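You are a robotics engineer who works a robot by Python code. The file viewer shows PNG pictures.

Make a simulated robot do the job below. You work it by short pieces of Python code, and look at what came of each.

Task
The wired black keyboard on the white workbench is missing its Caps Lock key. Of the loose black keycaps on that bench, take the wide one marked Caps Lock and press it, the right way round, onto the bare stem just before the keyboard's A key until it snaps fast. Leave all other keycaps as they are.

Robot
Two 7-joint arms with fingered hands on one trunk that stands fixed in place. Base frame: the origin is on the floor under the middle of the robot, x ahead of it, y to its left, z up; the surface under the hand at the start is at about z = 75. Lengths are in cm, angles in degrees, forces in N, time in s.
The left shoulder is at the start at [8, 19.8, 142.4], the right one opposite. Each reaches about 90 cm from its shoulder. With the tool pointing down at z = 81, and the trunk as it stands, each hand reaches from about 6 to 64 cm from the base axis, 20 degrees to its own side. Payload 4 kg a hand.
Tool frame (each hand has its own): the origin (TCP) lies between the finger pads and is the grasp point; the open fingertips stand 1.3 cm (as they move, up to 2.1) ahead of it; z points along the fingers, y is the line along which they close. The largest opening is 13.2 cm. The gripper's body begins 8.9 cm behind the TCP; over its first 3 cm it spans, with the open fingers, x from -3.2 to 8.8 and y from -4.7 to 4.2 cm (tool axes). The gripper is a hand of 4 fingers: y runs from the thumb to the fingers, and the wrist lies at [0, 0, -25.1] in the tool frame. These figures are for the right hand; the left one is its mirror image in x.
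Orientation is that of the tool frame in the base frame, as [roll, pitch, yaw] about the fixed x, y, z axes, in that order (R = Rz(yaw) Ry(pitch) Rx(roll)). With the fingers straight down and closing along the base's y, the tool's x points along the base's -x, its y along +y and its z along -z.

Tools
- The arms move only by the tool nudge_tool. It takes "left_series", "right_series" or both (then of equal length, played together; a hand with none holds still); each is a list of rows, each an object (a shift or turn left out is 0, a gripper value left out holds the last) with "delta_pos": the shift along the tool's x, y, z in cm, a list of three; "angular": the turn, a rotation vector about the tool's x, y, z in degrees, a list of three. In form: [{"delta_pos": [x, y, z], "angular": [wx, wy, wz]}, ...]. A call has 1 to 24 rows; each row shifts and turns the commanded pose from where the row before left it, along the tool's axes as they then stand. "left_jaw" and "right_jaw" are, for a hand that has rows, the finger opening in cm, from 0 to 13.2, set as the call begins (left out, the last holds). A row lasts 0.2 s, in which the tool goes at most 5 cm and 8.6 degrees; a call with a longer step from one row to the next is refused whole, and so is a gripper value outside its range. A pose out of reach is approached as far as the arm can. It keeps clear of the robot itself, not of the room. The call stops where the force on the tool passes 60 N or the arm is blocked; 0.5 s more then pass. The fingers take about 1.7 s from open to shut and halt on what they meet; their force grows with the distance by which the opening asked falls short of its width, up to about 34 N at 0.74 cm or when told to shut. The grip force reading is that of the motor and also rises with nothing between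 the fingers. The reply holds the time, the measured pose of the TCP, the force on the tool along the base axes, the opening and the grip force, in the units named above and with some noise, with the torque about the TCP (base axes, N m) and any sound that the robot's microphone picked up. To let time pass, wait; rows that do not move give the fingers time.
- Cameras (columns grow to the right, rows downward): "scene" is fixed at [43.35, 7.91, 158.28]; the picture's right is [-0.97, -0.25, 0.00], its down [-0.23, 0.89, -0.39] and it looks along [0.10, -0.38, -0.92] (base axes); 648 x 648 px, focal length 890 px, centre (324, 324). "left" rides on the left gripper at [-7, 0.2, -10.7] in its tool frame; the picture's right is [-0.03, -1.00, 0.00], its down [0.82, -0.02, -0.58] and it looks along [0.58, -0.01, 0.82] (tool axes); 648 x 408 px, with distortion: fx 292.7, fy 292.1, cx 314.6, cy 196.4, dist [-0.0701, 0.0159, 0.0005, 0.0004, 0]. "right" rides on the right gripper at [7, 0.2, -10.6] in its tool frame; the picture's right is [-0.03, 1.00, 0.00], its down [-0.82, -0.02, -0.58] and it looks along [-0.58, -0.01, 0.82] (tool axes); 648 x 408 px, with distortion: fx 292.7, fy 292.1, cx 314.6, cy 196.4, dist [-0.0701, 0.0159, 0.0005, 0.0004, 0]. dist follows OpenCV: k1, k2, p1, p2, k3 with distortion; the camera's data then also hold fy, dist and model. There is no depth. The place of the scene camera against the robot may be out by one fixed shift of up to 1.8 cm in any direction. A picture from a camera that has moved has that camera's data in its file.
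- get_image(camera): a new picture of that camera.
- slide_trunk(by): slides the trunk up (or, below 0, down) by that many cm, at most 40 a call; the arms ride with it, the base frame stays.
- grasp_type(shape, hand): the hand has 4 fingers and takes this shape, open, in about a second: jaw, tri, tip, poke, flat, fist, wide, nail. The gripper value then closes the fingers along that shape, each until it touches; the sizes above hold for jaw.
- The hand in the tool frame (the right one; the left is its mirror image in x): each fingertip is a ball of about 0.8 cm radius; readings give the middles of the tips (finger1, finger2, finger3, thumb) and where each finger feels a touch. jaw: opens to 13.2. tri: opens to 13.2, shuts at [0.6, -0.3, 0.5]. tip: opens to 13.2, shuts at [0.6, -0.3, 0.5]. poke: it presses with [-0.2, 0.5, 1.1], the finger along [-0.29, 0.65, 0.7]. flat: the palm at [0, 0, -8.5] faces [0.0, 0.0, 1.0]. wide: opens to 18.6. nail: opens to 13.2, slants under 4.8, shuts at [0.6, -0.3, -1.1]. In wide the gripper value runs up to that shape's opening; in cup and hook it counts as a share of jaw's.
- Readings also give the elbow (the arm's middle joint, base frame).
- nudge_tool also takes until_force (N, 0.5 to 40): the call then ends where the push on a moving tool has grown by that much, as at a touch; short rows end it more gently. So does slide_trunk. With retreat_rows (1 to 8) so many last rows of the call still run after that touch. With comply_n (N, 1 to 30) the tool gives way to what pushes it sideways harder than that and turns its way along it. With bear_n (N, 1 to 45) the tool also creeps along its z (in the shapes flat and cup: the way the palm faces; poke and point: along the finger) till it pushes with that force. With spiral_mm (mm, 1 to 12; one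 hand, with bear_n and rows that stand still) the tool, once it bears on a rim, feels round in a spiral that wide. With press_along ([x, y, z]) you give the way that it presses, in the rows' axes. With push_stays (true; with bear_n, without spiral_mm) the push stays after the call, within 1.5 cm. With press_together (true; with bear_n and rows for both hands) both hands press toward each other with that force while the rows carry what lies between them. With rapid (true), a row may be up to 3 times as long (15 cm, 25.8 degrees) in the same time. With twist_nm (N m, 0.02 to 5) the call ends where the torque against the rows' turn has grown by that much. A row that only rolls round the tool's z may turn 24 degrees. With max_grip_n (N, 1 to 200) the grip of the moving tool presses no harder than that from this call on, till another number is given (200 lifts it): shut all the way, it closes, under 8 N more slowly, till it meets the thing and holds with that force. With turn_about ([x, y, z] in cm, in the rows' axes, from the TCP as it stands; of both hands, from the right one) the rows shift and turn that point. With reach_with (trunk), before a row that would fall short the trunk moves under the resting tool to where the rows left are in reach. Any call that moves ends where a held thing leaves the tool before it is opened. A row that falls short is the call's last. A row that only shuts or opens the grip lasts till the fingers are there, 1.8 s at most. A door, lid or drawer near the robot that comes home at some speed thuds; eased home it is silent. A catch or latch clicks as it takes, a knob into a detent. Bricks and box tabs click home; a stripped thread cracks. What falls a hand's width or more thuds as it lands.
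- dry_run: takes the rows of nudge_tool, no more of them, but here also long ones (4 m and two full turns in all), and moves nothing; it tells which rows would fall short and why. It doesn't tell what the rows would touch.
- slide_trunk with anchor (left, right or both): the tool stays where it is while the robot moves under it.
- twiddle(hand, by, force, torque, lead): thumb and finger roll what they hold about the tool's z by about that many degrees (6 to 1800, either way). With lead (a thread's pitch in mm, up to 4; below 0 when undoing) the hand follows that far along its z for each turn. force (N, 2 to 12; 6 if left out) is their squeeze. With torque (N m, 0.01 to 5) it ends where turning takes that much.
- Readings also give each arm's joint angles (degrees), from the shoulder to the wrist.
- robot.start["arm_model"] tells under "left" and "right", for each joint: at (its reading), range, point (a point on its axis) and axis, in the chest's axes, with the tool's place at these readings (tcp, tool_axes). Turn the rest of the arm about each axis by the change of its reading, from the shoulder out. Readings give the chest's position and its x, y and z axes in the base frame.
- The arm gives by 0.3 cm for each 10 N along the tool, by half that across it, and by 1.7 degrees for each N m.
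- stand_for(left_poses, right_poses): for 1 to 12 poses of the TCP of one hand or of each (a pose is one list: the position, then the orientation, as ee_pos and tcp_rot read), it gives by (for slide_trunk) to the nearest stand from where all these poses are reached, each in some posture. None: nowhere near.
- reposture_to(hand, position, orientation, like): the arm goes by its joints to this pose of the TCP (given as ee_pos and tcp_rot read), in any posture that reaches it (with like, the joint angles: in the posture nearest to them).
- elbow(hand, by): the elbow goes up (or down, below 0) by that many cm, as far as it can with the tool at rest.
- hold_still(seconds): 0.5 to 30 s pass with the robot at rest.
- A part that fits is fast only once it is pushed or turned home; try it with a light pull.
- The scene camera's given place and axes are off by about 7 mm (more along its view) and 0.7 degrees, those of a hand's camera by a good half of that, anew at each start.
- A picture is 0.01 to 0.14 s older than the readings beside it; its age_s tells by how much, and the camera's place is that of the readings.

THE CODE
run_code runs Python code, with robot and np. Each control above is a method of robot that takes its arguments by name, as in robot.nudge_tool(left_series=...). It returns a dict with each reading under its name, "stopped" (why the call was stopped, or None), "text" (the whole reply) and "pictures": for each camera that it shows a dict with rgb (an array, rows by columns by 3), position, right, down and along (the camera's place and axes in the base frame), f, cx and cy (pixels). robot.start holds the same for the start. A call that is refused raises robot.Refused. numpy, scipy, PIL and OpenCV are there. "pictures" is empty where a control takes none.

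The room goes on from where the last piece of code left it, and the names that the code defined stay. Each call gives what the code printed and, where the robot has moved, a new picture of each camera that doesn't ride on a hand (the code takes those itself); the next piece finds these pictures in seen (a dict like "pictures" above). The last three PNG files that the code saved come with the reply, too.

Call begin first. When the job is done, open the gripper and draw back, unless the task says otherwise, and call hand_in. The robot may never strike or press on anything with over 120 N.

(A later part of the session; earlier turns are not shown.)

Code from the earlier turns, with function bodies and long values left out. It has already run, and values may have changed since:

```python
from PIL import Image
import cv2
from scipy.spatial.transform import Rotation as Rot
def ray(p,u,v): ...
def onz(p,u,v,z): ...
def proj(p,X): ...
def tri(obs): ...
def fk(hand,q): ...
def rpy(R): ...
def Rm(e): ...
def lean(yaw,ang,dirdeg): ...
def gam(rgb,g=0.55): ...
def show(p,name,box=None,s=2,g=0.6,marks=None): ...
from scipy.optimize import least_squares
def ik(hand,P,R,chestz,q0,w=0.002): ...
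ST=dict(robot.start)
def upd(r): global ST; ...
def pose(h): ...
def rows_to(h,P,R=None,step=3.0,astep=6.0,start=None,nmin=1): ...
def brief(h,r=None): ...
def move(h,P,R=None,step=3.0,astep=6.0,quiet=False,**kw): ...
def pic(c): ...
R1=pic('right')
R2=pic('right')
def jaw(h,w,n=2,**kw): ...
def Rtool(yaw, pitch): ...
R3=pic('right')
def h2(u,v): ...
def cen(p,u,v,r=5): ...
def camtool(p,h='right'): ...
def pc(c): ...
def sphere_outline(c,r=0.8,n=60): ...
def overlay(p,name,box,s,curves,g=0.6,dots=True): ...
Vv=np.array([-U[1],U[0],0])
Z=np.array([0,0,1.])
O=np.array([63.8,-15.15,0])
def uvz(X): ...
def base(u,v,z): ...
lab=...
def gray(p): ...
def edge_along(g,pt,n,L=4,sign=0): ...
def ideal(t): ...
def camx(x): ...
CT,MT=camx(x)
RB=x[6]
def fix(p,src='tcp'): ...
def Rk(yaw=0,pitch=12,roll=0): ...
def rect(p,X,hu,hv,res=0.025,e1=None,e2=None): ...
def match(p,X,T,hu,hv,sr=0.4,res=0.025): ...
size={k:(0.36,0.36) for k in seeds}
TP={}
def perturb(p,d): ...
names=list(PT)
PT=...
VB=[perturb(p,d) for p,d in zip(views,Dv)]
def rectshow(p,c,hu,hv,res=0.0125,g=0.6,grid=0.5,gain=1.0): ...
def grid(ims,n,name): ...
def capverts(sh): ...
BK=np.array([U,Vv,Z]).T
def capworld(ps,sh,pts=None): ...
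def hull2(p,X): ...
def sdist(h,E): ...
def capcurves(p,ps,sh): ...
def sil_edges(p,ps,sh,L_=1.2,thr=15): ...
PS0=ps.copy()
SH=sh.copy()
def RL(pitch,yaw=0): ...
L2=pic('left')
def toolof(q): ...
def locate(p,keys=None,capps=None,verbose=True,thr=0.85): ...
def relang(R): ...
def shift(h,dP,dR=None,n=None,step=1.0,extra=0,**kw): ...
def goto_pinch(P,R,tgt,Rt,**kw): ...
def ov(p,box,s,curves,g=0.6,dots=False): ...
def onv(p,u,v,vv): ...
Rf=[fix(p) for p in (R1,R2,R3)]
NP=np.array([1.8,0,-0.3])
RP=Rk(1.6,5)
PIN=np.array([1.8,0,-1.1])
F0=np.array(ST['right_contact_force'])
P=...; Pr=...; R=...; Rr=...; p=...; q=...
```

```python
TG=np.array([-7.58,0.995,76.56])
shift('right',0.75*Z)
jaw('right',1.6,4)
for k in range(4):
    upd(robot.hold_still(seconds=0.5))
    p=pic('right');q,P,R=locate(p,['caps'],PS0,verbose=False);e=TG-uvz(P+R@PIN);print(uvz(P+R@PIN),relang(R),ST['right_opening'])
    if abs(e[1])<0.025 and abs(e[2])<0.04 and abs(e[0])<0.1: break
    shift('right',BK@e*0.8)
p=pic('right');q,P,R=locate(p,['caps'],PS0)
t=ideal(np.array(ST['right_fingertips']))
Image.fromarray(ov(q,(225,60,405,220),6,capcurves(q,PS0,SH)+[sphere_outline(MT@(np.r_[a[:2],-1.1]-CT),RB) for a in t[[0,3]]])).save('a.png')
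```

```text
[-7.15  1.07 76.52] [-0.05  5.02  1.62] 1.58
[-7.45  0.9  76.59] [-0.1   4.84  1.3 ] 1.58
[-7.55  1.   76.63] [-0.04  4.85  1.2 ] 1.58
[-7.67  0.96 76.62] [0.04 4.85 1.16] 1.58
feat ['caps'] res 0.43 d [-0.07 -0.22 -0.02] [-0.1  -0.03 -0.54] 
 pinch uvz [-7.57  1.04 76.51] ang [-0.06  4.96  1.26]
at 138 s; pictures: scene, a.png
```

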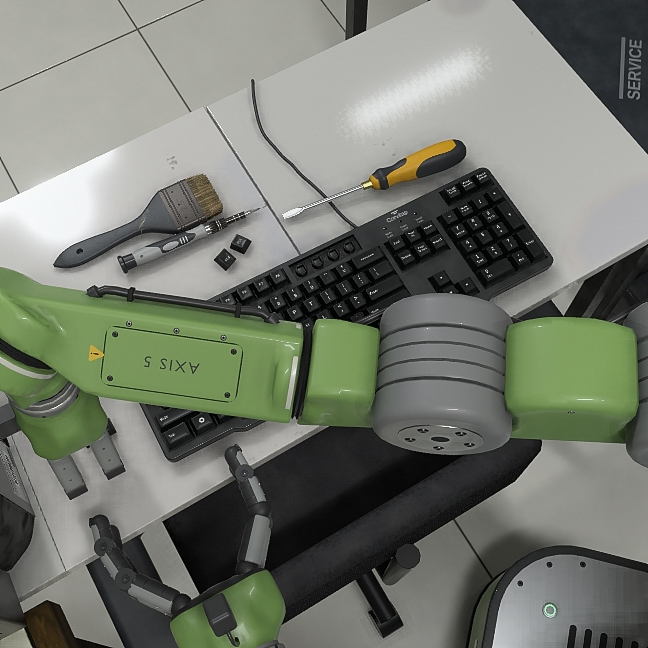

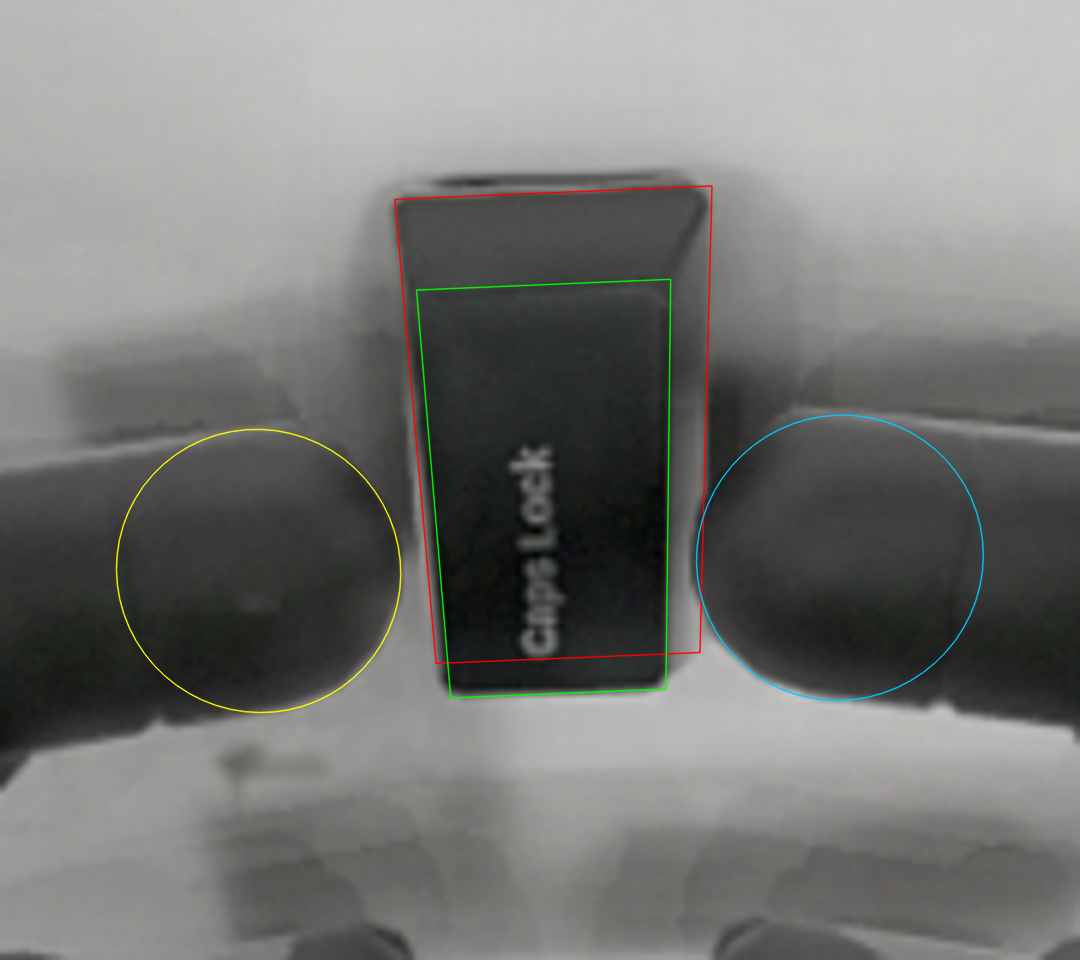

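```python
shift('right',-0.03*Vv+0.02*Z);upd(robot.hold_still(seconds=0.5))
pg0=pic('right');qg,Pg,Rg=locate(pg0,['caps'],PS0)
r=jaw('right',0,6,max_grip_n=3);print('\n'.join(l for l in r['text'].split('\n') if not l.startswith('left')))
pg1=pic('right')
Image.fromarray(ov(pg1,(225,60,405,260),5,capcurves(qg,PS0,SH))).save('a.png')
show(pic('left'),'b.png',(180,90,360,200),6)
```

```text
feat ['caps'] res 0.5 d [-0.07 -0.24 -0.03] [-0.13 -0.04 -0.48] 
 pinch uvz [-7.55  1.05 76.48] ang [-0.03  4.94  1.31]
t: 140.4
right_ee_pos: [71.48, -9.18, 75.53]
right_tcp_rot: [179.9, 4.9, -135.2]
right_contact_force: [0.6, -0.2, 1.5]
right_mean force: [-0.27, 0.07, 0.7]
right_moment: [0.01, 0.04, -0.03]
right_opening: 0.57
right_grip_force: 3.4
right_shape: nail
right_fingertips: [[1.82, 1.26, -1.19], [-1.82, 0.68, -1.15], [-1.9, -0.71, -1.17], [1.82, -1.25, -1.15]]
right_touch: [[1.98, 0.69, -0.24], -, -, [2.06, -0.74, -0.52]]
right_joint angles: [-8.3, 60.9, 7.3, 29.7, 144.8, 115.1, 15.5]
right_elbow: [39.33, -15.22, 100.07]
right joints allow a turn about the tool's z of: [150.0, -190.0]
trunk travel left (down, up): [-52.0, 32.0]
chest position: [0.2, -0.01, 111.29]
chest axes: [[1.0, 0.0, -0.0029], [0.0, 1.0, -0.0001], [0.0029, 0.0001, 1.0]]
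at 140 s; pictures: scene, a.png, b.png
```

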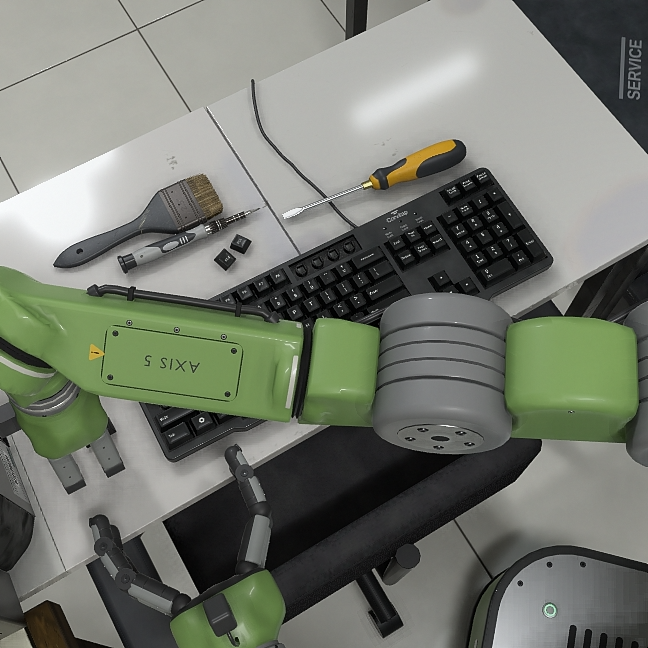

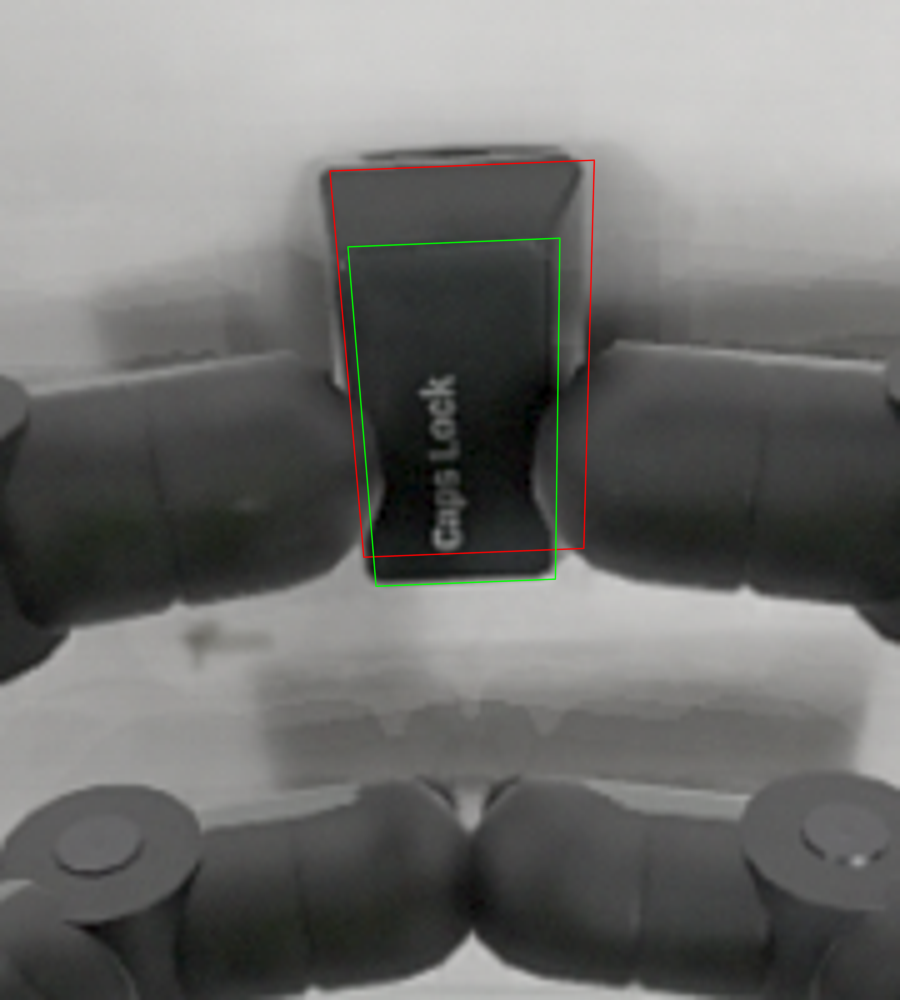

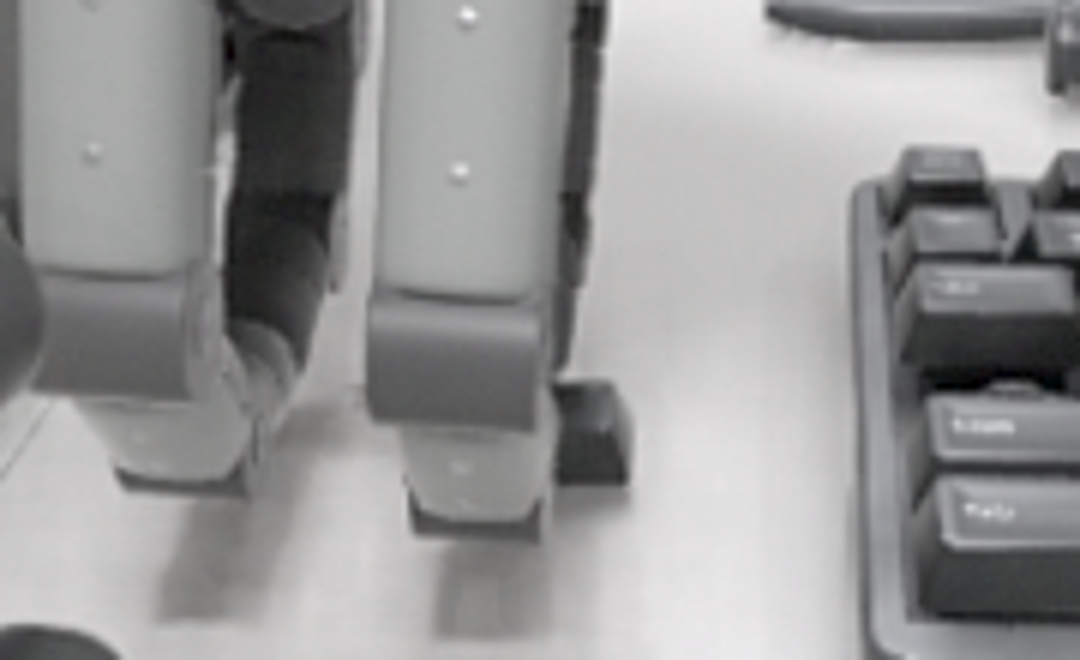

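```python
def rt(r): print('\n'.join(l for l in r['text'].split('\n') if not l.startswith(('left','chest','trunk','right_joint','right_elbow','right joints','right_shape'))))
def imshift(p1,p2,box):
    a=gray(p1)[box[1]:box[3],box[0]:box[2]].astype(np.float32);b=gray(p2)[box[1]-8:box[3]+8,box[0]-8:box[2]+8].astype(np.float32)
    c=cv2.matchTemplate(b,a,cv2.TM_CCOEFF_NORMED);j,i=np.unravel_index(np.argmax(c),c.shape)
    if i in(0,16) or j in(0,16): return (i-8,j-8,c[j,i])
    di=.5*(c[j,i-1]-c[j,i+1])/(c[j,i-1]-2*c[j,i]+c[j,i+1]);dj=.5*(c[j-1,i]-c[j+1,i])/(c[j-1,i]-2*c[j,i]+c[j+1,i])
    return np.array([i-8+di,j-8+dj,c[j,i]])
LB=(306,131,322,174)
r=shift('right',0.3*Z,n=3);rt(r)
for k in range(3):
    p=pic('right');print(imshift(pg1,p,LB),imshift(pg1,p,(258,180,282,196)));upd(robot.hold_still(seconds=2))
p=pic('right');print(imshift(pg1,p,LB))
Image.fromarray(ov(p,(225,60,405,260),5,capcurves(qg,PS0,SH))).save('a.png')
show(pic('left'),'b.png',(180,90,360,200),6)
```

```text
t: 141.5
right_ee_pos: [71.59, -9.23, 75.78]
right_tcp_rot: [179.9, 4.9, -135.2]
right_contact_force: [0.1, -1.1, 0.2]
right_moment: [0.03, 0.02, -0.02]
right_opening: 0.56
right_grip_force: 2.9
right_fingertips: [[1.82, 1.26, -1.19], [-1.82, 0.68, -1.15], [-1.9, -0.71, -1.17], [1.82, -1.25, -1.15]]
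right_touch: [[2.15, 0.79, -0.27], -, -, [2.12, -0.86, -0.51]]
[ 0.17 -0.08  0.96] [ 1.62 -1.15  0.42]
[ 0.17 -0.09  0.96] (np.int64(8), np.int64(-2), np.float32(0.40354288))
[ 0.16 -0.09  0.96] (np.int64(8), np.int64(-2), np.float32(0.40515292))
[ 0.17 -0.09  0.96]
at 147 s; pictures: scene, a.png, b.png
```

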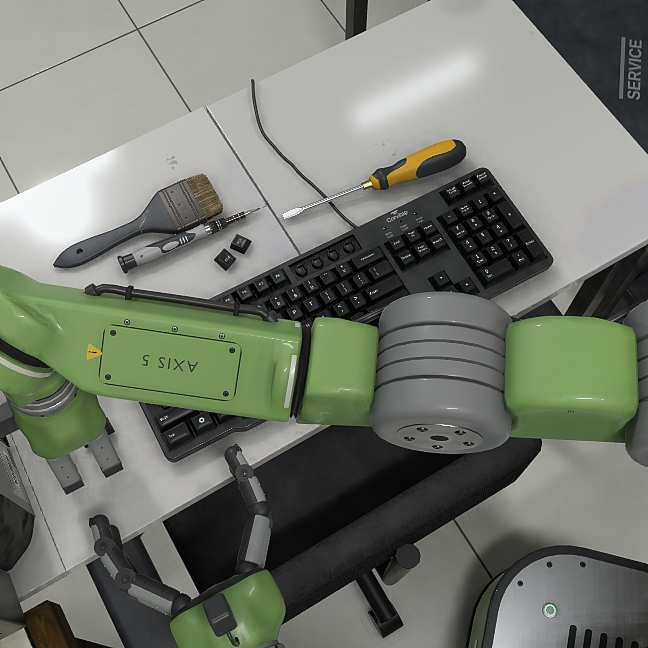

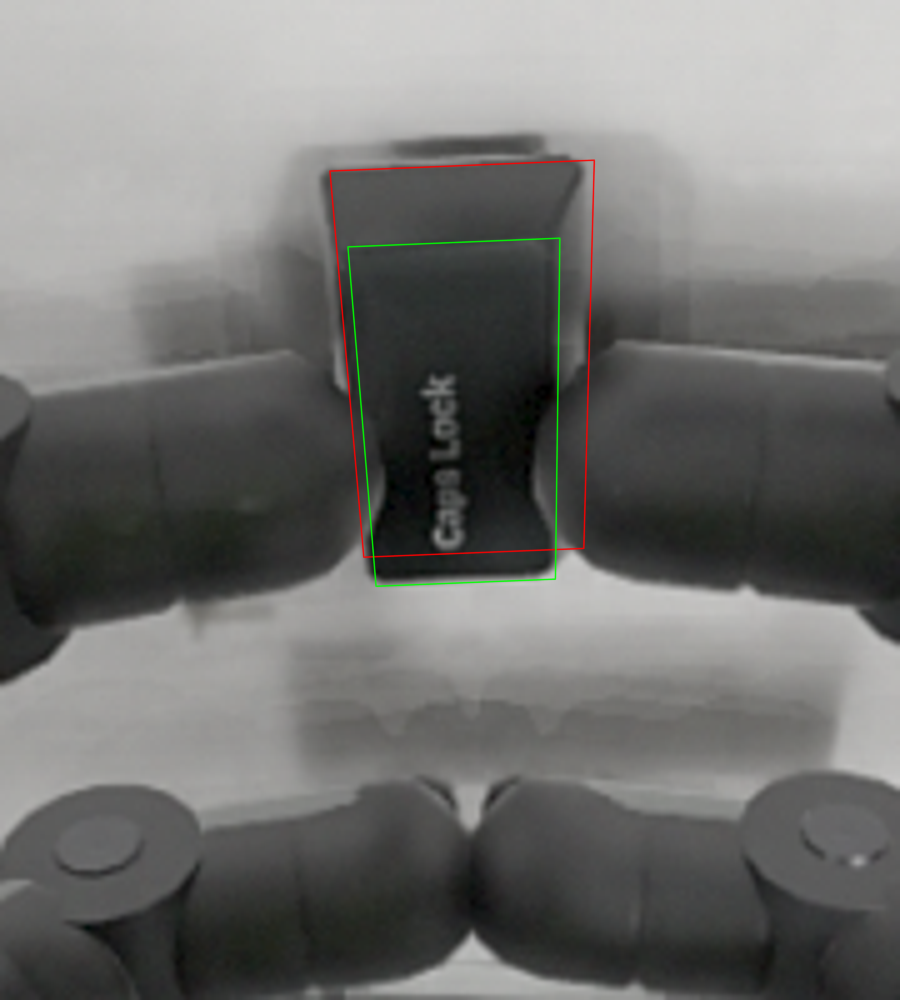

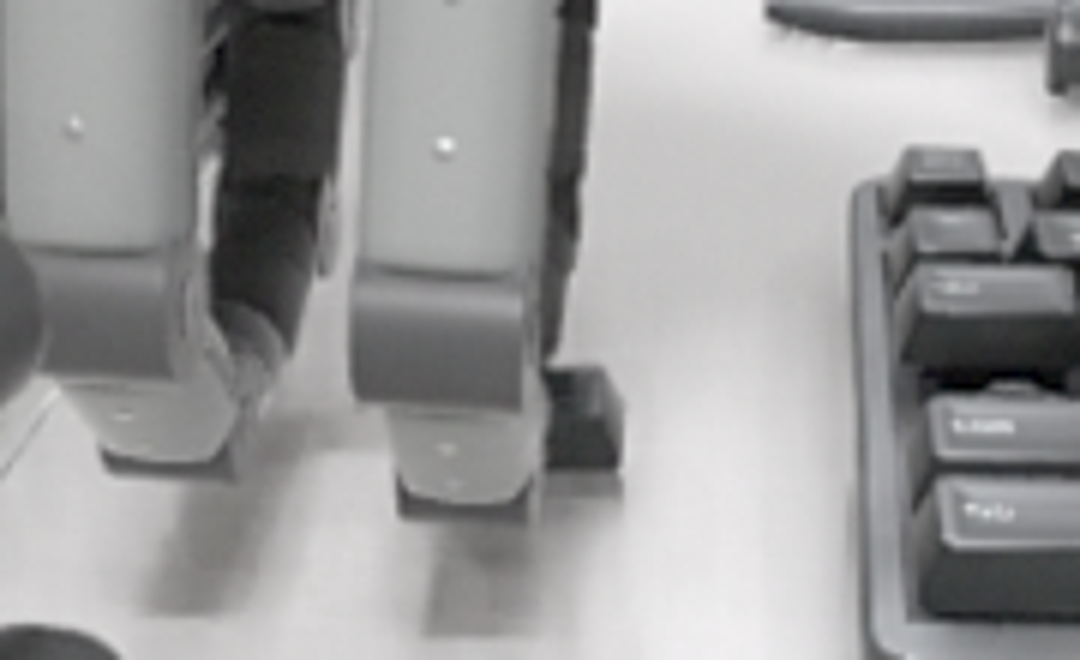

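```python
shift('right',3*Z,step=0.6)
P,R=pose('right');goto_pinch(P,R,(-3.5,-1,86),Rk(0,5),step=0.8);brief('right');upd(robot.hold_still(seconds=0.5))
ph=pic('right');print(imshift(pg1,ph,LB))
pl=pic('left');P,R=pose('right');c=proj(pl,P+R@PIN)[0]
show(pl,'a.png',(c[0]-50,max(0,c[1]-30),c[0]+50,c[1]+45),10,g=0.5)
show(ph,'b.png')
```

```text
right pos [67.07, -10.8, 85.07] rot [180.0, 5.0, -136.6] F [0.1, 0.3, -0.5] open 0.53 grip 2.8 q [-7.4, 43.3, 38.3, 34.3, 124.6, 146.0, -3.2] stop None
[ 1.01 -1.62  0.78]
at 152 s; pictures: scene, a.png, b.png
```

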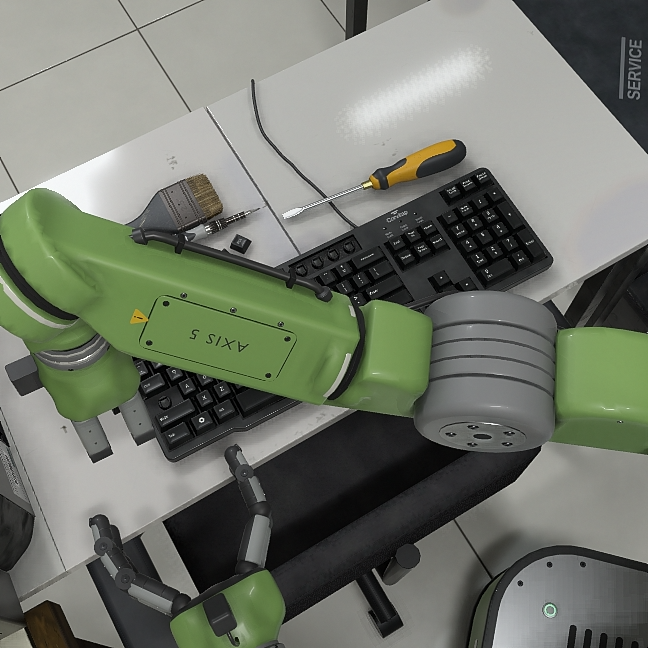

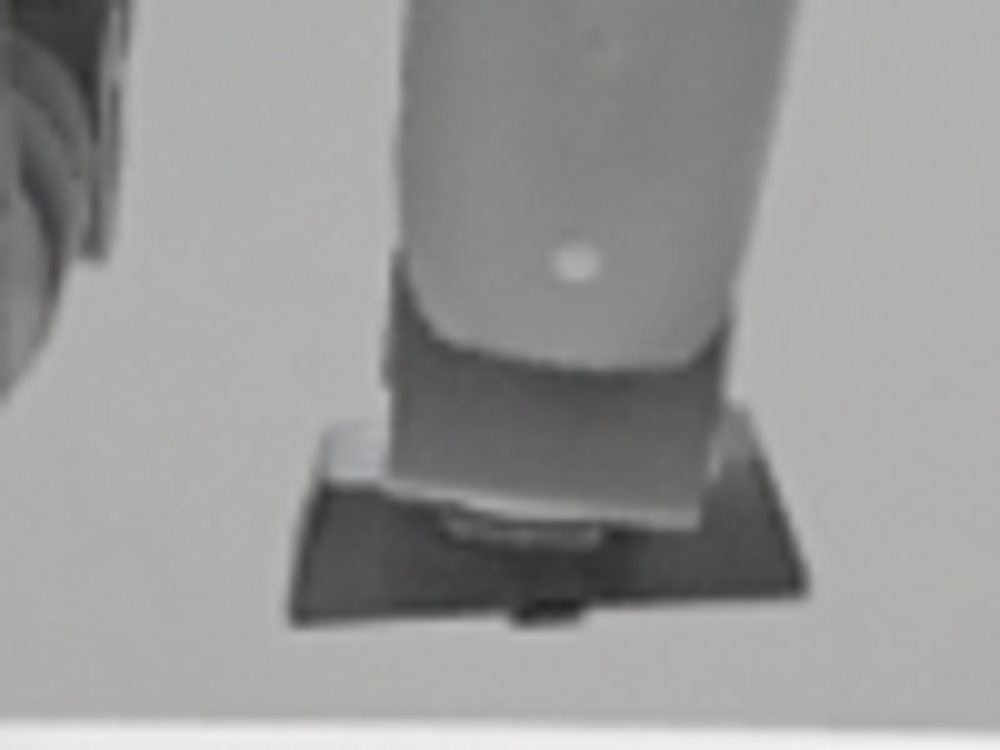

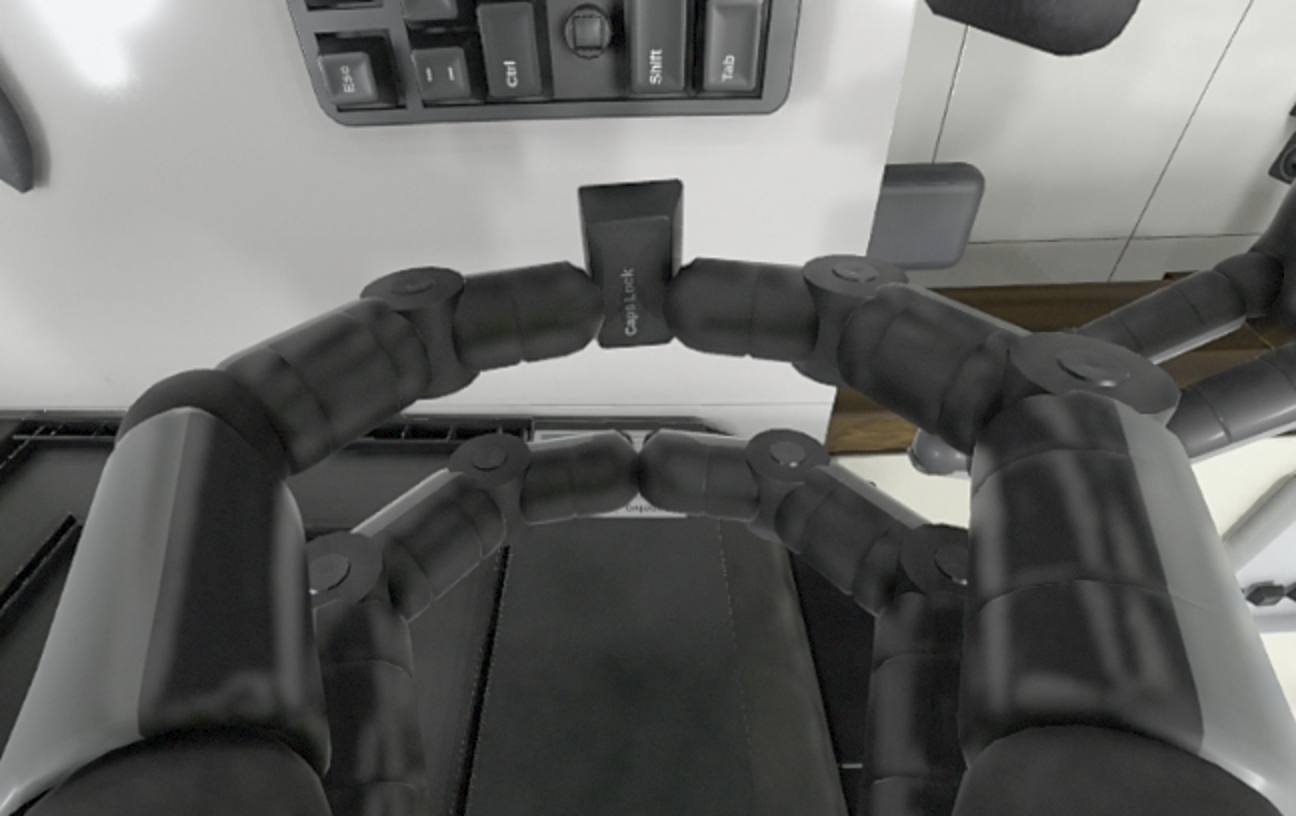

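```python
def locateL(p,d0=None,verbose=True):
    q0=dict(p);d=np.zeros(6) if d0 is None else d0.copy()
    def pert(d):
        q=dict(q0);R=Rot.from_rotvec(d[3:]).as_matrix();q['position']=q0['position']+d[:3]
        for k in['right','down','along']: q[k]=R@q0[k]
        return q
    for it in range(4):
        q=pert(d);ob=[]
        for k in names:
            if k=='caps': continue
            T=cv2.GaussianBlur(TP[k],(0,0),sigmaX=0.8,sigmaY=2.5)
            uv,c=match(q,PT[k],T,*size[k],sr=(0.8 if d0 is None else 0.3) if it==0 else 0.25)
            if c>0.8: ob.append((k,uv))
        X=np.array([PT[k] for k,_ in ob]).reshape(-1,3);uv=np.array([u for _,u in ob]).reshape(-1,2)
        s=least_squares(lambda d:np.r_[d[:3]/0.5,d[3:]/0.007,((proj(pert(d),X)-uv)/0.25).ravel()],d,loss='cauchy');d=s.x
    q=pert(d)
    if verbose: print('L feat',[k for k,_ in ob],np.round(np.abs(proj(q,X)-uv).max(),2),d[:3],np.degrees(d[3:]))
    return q,d
ql_,dL=locateL(pl)
qh,Ph,Rh=locate(ph,[k for k in names if k!='caps'])
Image.fromarray(ov(ql_,(300,100,460,200),6,[proj(ql_,[PT[k] for k in names])],dots=True)).save('a.png')
# label in cap frame
LABC=Rm(PS0[3:]).T@(uvz(PT['caps'])-PS0[:3]);print('label in cap',LABC)
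# cap pose as grasped, in the tool frame
def ps2T(ps): return base(*ps[:3]),BK@Rm(ps[3:])
def T2ps(P,R): return np.r_[uvz(P),rpy(BK.T@R)]
Pc,Rc=ps2T(PS0+[0,0.05,0,0,0,0]);CH0=(Rg.T@(Pc-Pg),Rg.T@Rc)
ps1=T2ps(Ph+Rh@CH0[0],Rh@CH0[1]);print(ps1)
c=proj(ql_,capworld(ps1,SH)).mean(0).astype(int)
grid([ov(ql_,(c[0]-40,c[1]-30,c[0]+40,c[1]+30),8,capcurves(ql_,ps1,SH)),ov(qh,(275,80,355,190),8,capcurves(qh,ps1,SH))],1,'b.png')
```

```text
L feat ['A', 'Q', 'X', 'G', 'R', 'Z', 'win', 'shift', 'tab', '2', '3', 'alt', 'mark'] 0.24 [0.01 0.02 0.23] [-0.25  0.62  0.15]
feat ['shift', 'ctrl', 'tab'] res 0.06 d [ 0.04 -0.05 -0.11] [-0.02 -0.04  0.06] 
 pinch uvz [-3.45 -0.94 85.97] ang [-0.14  4.95  0.25]
label in cap [-0.35  0.17 -0.04]
[-3.37 -1.   85.5   1.25 -0.71  0.58]
at 152 s; pictures: a.png, b.png
```

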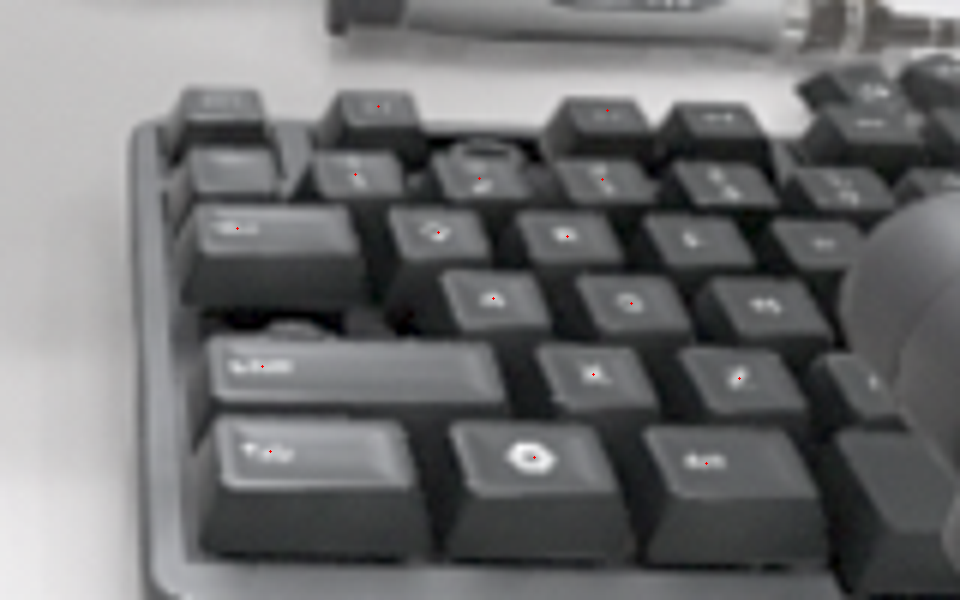

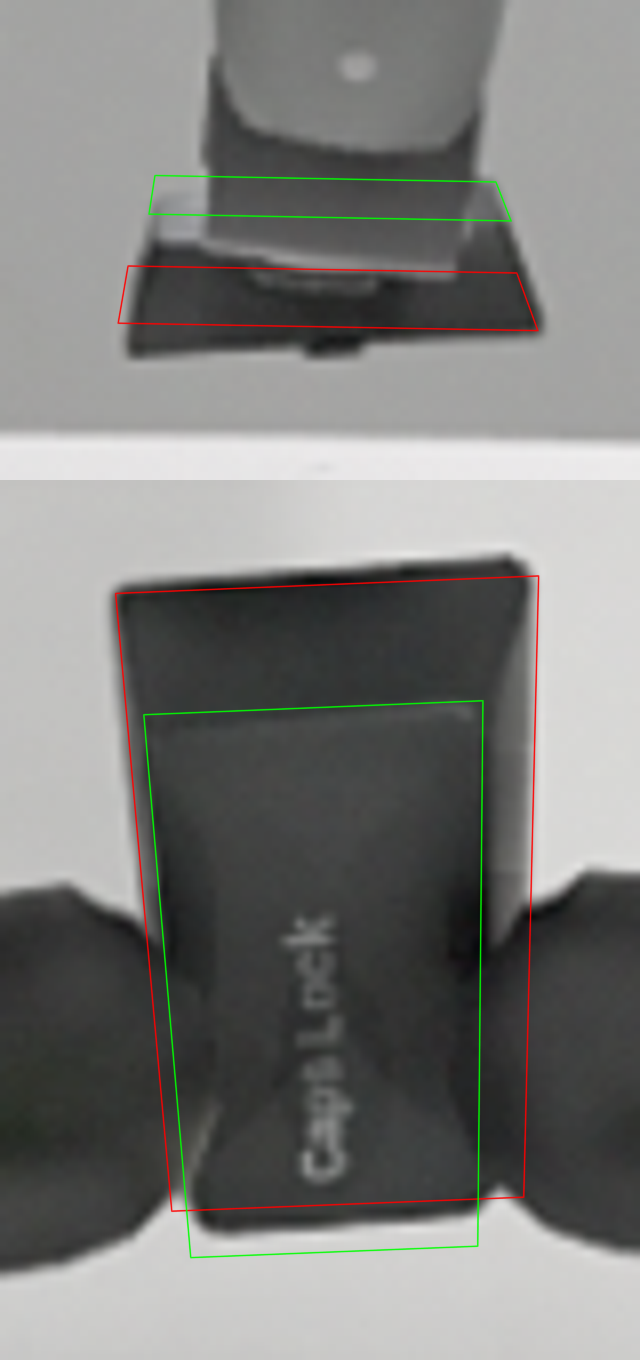

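```python
def fitcap(cams,ps,prior=None,iters=4,L0=3,thr=14,sig=(0.3,0.3,0.3,5,5,5)):
    prior=ps.copy() if prior is None else prior
    for it in range(iters):
        Es=[sil_edges(q,ps,SH,L0 if it<iters-2 else 1.2,thr) for q in cams]
        def f(x): return np.r_[np.concatenate([sdist(hull2(q,capworld(x,SH)),E) for q,E in zip(cams,Es) if len(E)])/0.3,(x-prior)/sig]
        s=least_squares(f,ps,loss='cauchy');ps=s.x
    return ps,Es
ps2,Es=fitcap([qh,ql_],ps1+[0.05,0,-0.1,0,-4,1]);print(ps2,[len(E) for E in Es])
def ov2(q,box,s,ps,E=None,g=0.6):
    a=ov(q,box,s,capcurves(q,ps,SH),g=g)
    if E is not None:
        for x,y in (np.array(E).reshape(-1,2)+.5-np.array(box[:2]).astype(int))*s: cv2.circle(a,(int(x),int(y)),2,(255,255,0),-1)
    return a
grid([ov2(ql_,(c[0]-40,c[1]-30,c[0]+40,c[1]+30),8,ps2,Es[1]),ov2(qh,(275,80,355,190),8,ps2,Es[0])],1,'b.png')
upd(robot.hold_still(seconds=2));p=pic('right');print(imshift(ph,p,LB),imshift(ph,p,(284,84,346,112)))
```

```text
[-3.34 -1.04 85.41  4.53 -4.03  1.28] [115, 52]
[0.02 0.05 1.  ] [ 0.01 -0.01  1.  ]
at 154 s; pictures: scene, b.png
```

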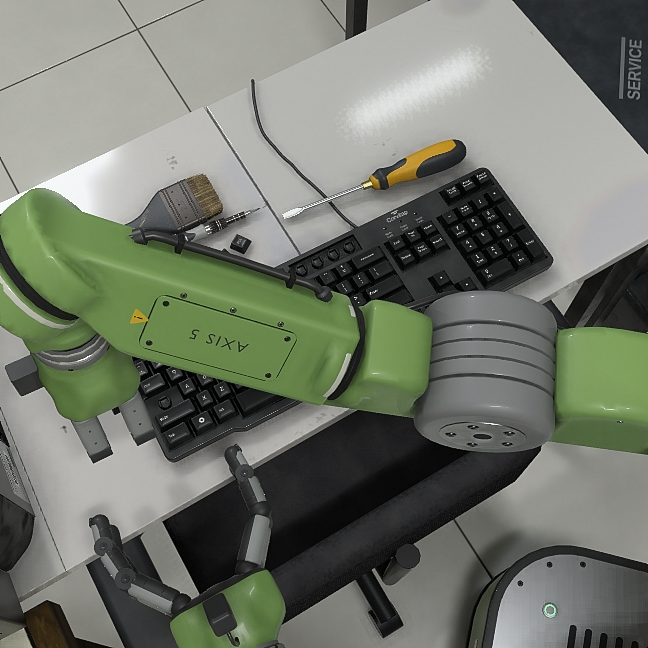

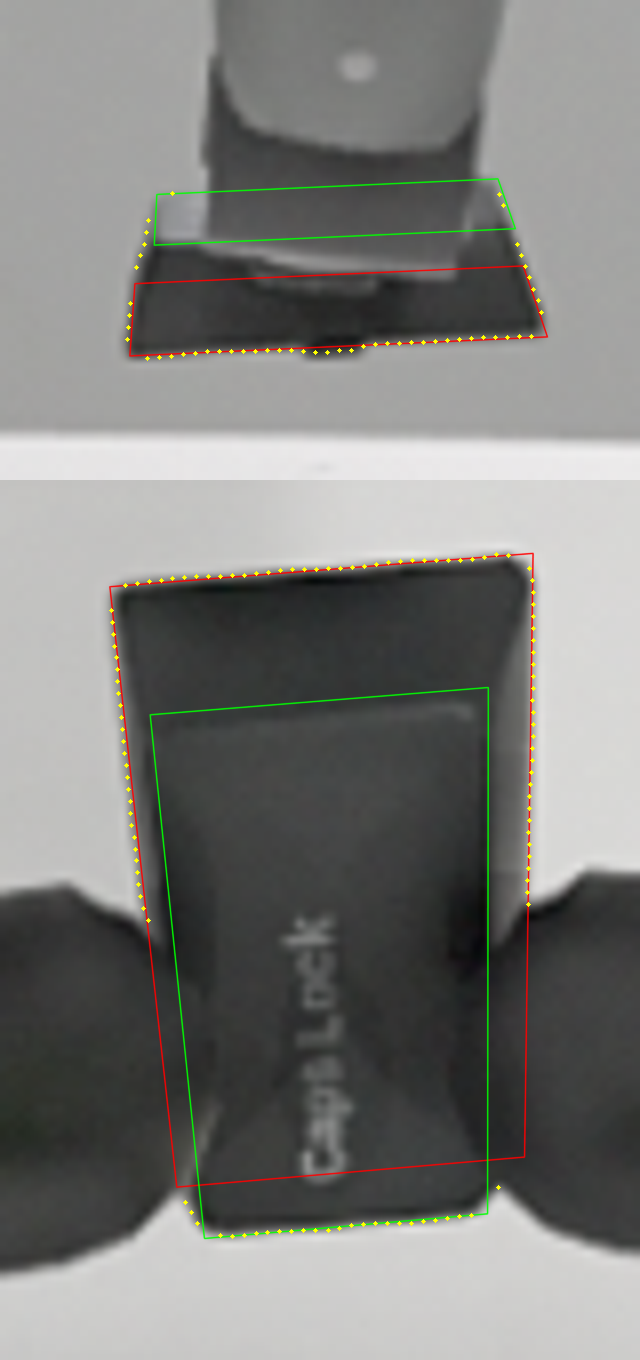

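```python
Pc,Rc=ps2T(ps2);CH=(Rh.T@(Pc-Ph),Rh.T@Rc);pref=p
Rb=Rm([1.3,-0.7,0])
POST=np.array([0,0,-SH[4]])+Rb.T@np.array([0,0,-0.36])
STEM=np.array([-0.58,0.18])
def cap_now(P,R): return T2ps(P+R@CH[0],R@CH[1])
def post_of(ps): return Rm(ps[3:])@POST+ps[:3]
def tool_for(ztop,ang=(2.0,-0.7,0),uv=STEM):
    Rc=Rm(ang);pc_=np.r_[uv-(Rc@POST)[:2],ztop];Pc,Rcw=ps2T(np.r_[pc_,ang]);R=Rcw@CH[1].T;return Pc-R@CH[0],R
def lowest(P,R):
    pts=np.array([[x,s*y,z] for s in(1,-1) for x,y,z in [(2.3,0.78,-0.33),(2.3,1.5,-0.35),(1.8,1.25,-0.35),(-1.3,0.3,-0.33)]])
    return uvz(pts@R.T+P)
KB=[k for k in names if k not in('caps','mark')]
def look():
    p=pic('right');q,P,R=locate(p,KB,verbose=False);ps=cap_now(P,R)
    print('cap',ps,'post',post_of(ps),'low',lowest(P,R)[:,2].min().round(2),'slip',imshift(pref,p,LB),'F',ST['right_contact_force'])
    return q,P,R,ps
def slow_to(P,R,Pt,Rt,step=0.4,**kw):
    Pm,Rm_=pose('right');rows=rows_to('right',Pm+(Pt-P),Rt@R.T@Rm_,step,1.0)
    for i in range(0,len(rows),24):
        r=upd(robot.nudge_tool(right_series=rows[i:i+24],**kw))
        if r['stopped']: print('STOP',r['stopped']);break
    return r
Pt,Rt=tool_for(80.0);print(relang(Rt))
r=slow_to(Ph,Rh,Pt,Rt);upd(robot.hold_still(seconds=0.5))
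q,P,R,ps=look()
pl=pic('left');ql_,dL=locateL(pl,dL)
c=proj(ql_,capworld(ps,SH)).mean(0).astype(int)
Image.fromarray(ov2(ql_,(c[0]-50,c[1]-30,c[0]+50,c[1]+60),10,ps,g=0.5)).save('a.png')
Image.fromarray(ov2(q,(225,20,405,200),6,ps,g=0.5)).save('b.png')
```

```text
[-2.76  8.22 -1.43]
cap [-0.46  0.22 80.2   1.94 -0.68  0.07] post [-0.45  0.25 79.13] low 79.87 slip [-0.04  0.02  0.93] F [0.9, 0.4, 0.0]
L feat ['A', 'X', 'G', 'R', 'Z', 'win', 'shift', '2', '3', 'alt', 'mark'] 0.24 [-0.03 -0.05  0.21] [-0.2   0.53  0.25]
at 158 s; pictures: scene, a.png, b.png
```

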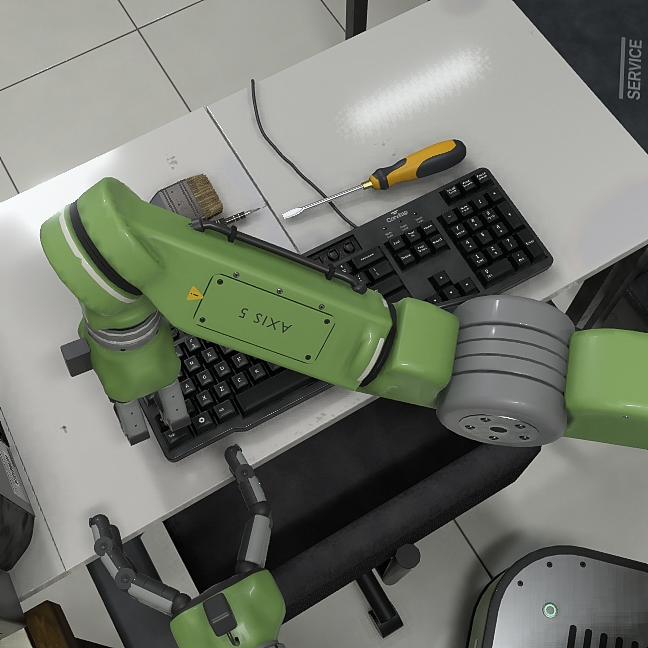

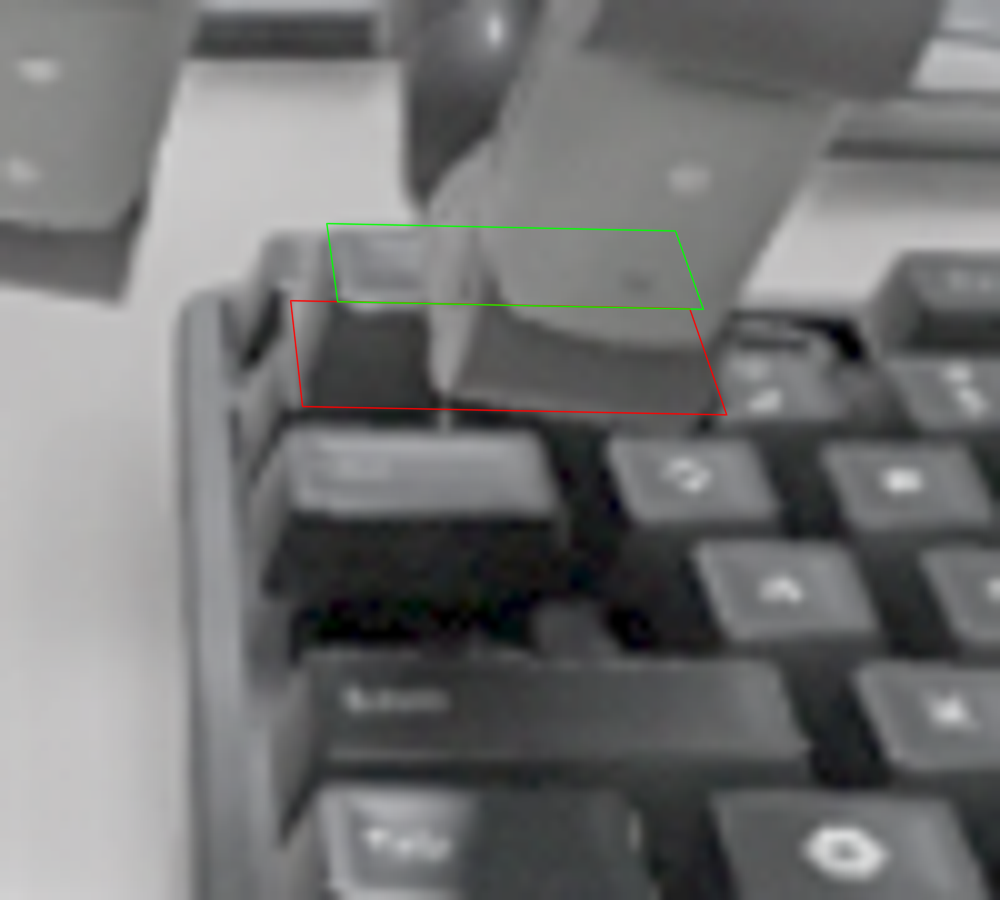

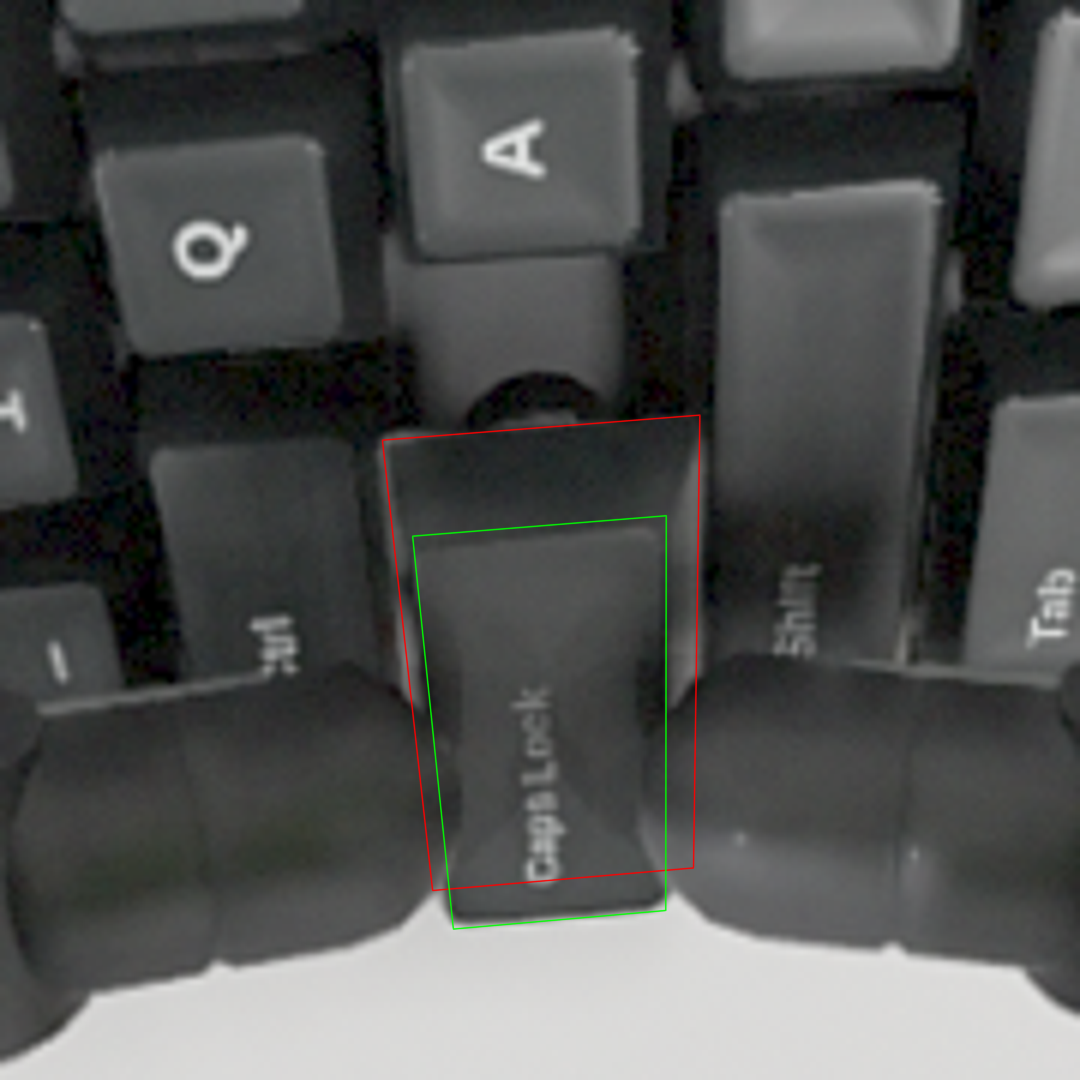

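```python
def servo(ztop,n=4,tol=0.035,ztol=0.06,g=0.85):
    global q,P,R,ps
    for k in range(n):
        e=np.r_[STEM-post_of(ps)[:2],ztop-ps[2]]
        if np.abs(e[:2]).max()<tol and abs(e[2])<ztol: break
        if abs(e[2])>0.3: e[2]*=0.93
        else: e*=g
        shift('right',BK@e,step=0.3);upd(robot.hold_still(seconds=0.6))
        tl=[l for l in ST['text'].split('\n') if 'touch' in l or 'mean' in l and 'right' in l]
        q,P,R,ps=look();print('   ',tl)
servo(79.0,3);servo(78.5,4)
pl=pic('left');ql_,dL=locateL(pl,dL)
c=proj(ql_,capworld(ps,SH)).mean(0).astype(int)
Image.fromarray(ov2(ql_,(c[0]-50,c[1]-30,c[0]+50,c[1]+45),10,ps,g=0.5)).save('a.png')
Image.fromarray(ov2(q,(225,20,405,200),6,ps,g=0.5)).save('b.png')
```

```text
cap [-0.68  0.11 79.09  1.95 -0.74  0.06] post [-0.67  0.14 78.02] low 78.77 slip [-0.04  0.02  0.92] F [0.0, -0.7, 0.1]
    ['right_mean force: [0.33, 0.13, -0.35]', 'right_touch: [[2.26, 0.61, -0.32], -, -, [2.36, -0.77, -0.38]]']
cap [-0.57  0.1  78.96  1.92 -0.64  0.06] post [-0.57  0.13 77.89] low 78.63 slip [-0.04  0.02  0.92] F [-0.3, 0.5, -0.2]
    ['right_mean force: [-0.45, -0.22, -0.23]', 'right_touch: [[2.28, 0.7, -0.28], -, -, [2.26, -0.75, -0.35]]']
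cap [-0.56  0.13 78.97  1.9  -0.64  0.06] post [-0.56  0.16 77.9 ] low 78.64 slip [-0.04  0.02  0.92] F [-0.4, -0.1, 0.3]
    ['right_mean force: [-0.02, -0.06, -0.27]', 'right_touch: [[2.32, 0.72, -0.25], -, -, [2.32, -0.91, -0.31]]']
cap [-0.61  0.24 78.52  1.98 -0.66  0.06] post [-0.61  0.27 77.45] low 78.2 slip [-0.05  0.03  0.9 ] F [-0.2, 0.1, 0.3]
    ['right_mean force: [-0.04, -0.24, -0.08]', 'right_touch: [[2.31, 0.71, -0.36], -, -, [2.3, -0.83, -0.29]]']
cap [-0.65  0.18 78.54  1.96 -0.6   0.06] post [-0.64  0.21 77.46] low 78.21 slip [-0.05  0.03  0.9 ] F [0.2, 0.1, 0.1]
    ['right_mean force: [-0.36, 0.04, -0.04]', 'right_touch: [[2.26, 0.68, -0.29], -, -, [2.29, -0.89, -0.37]]']
cap [-0.6   0.08 78.55  1.93 -0.62  0.07] post [-0.59  0.1  77.48] low 78.23 slip [-0.04  0.03  0.9 ] F [-0.1, 0.3, 0.2]
    ['right_mean force: [-0.08, 0.02, -0.07]', 'right_touch: [[2.3, 0.73, -0.34], -, -, [2.38, -0.76, -0.26]]']
cap [-0.6   0.21 78.46  1.93 -0.71  0.06] post [-0.59  0.24 77.39] low 78.14 slip [-0.05  0.02  0.9 ] F [-0.1, 0.1, -0.2]
    ['right_mean force: [-0.16, -0.21, 0.09]', 'right_touch: [[2.3, 0.65, -0.34], -, -, [2.25, -0.88, -0.28]]']
L feat ['A', 'X', 'G', 'R', 'Z', 'win', '3', 'alt', 'mark'] 0.23 [ 0.02 -0.01  0.23] [-0.22  0.62  0.18]
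at 166 s; pictures: scene, a.png, b.png
```

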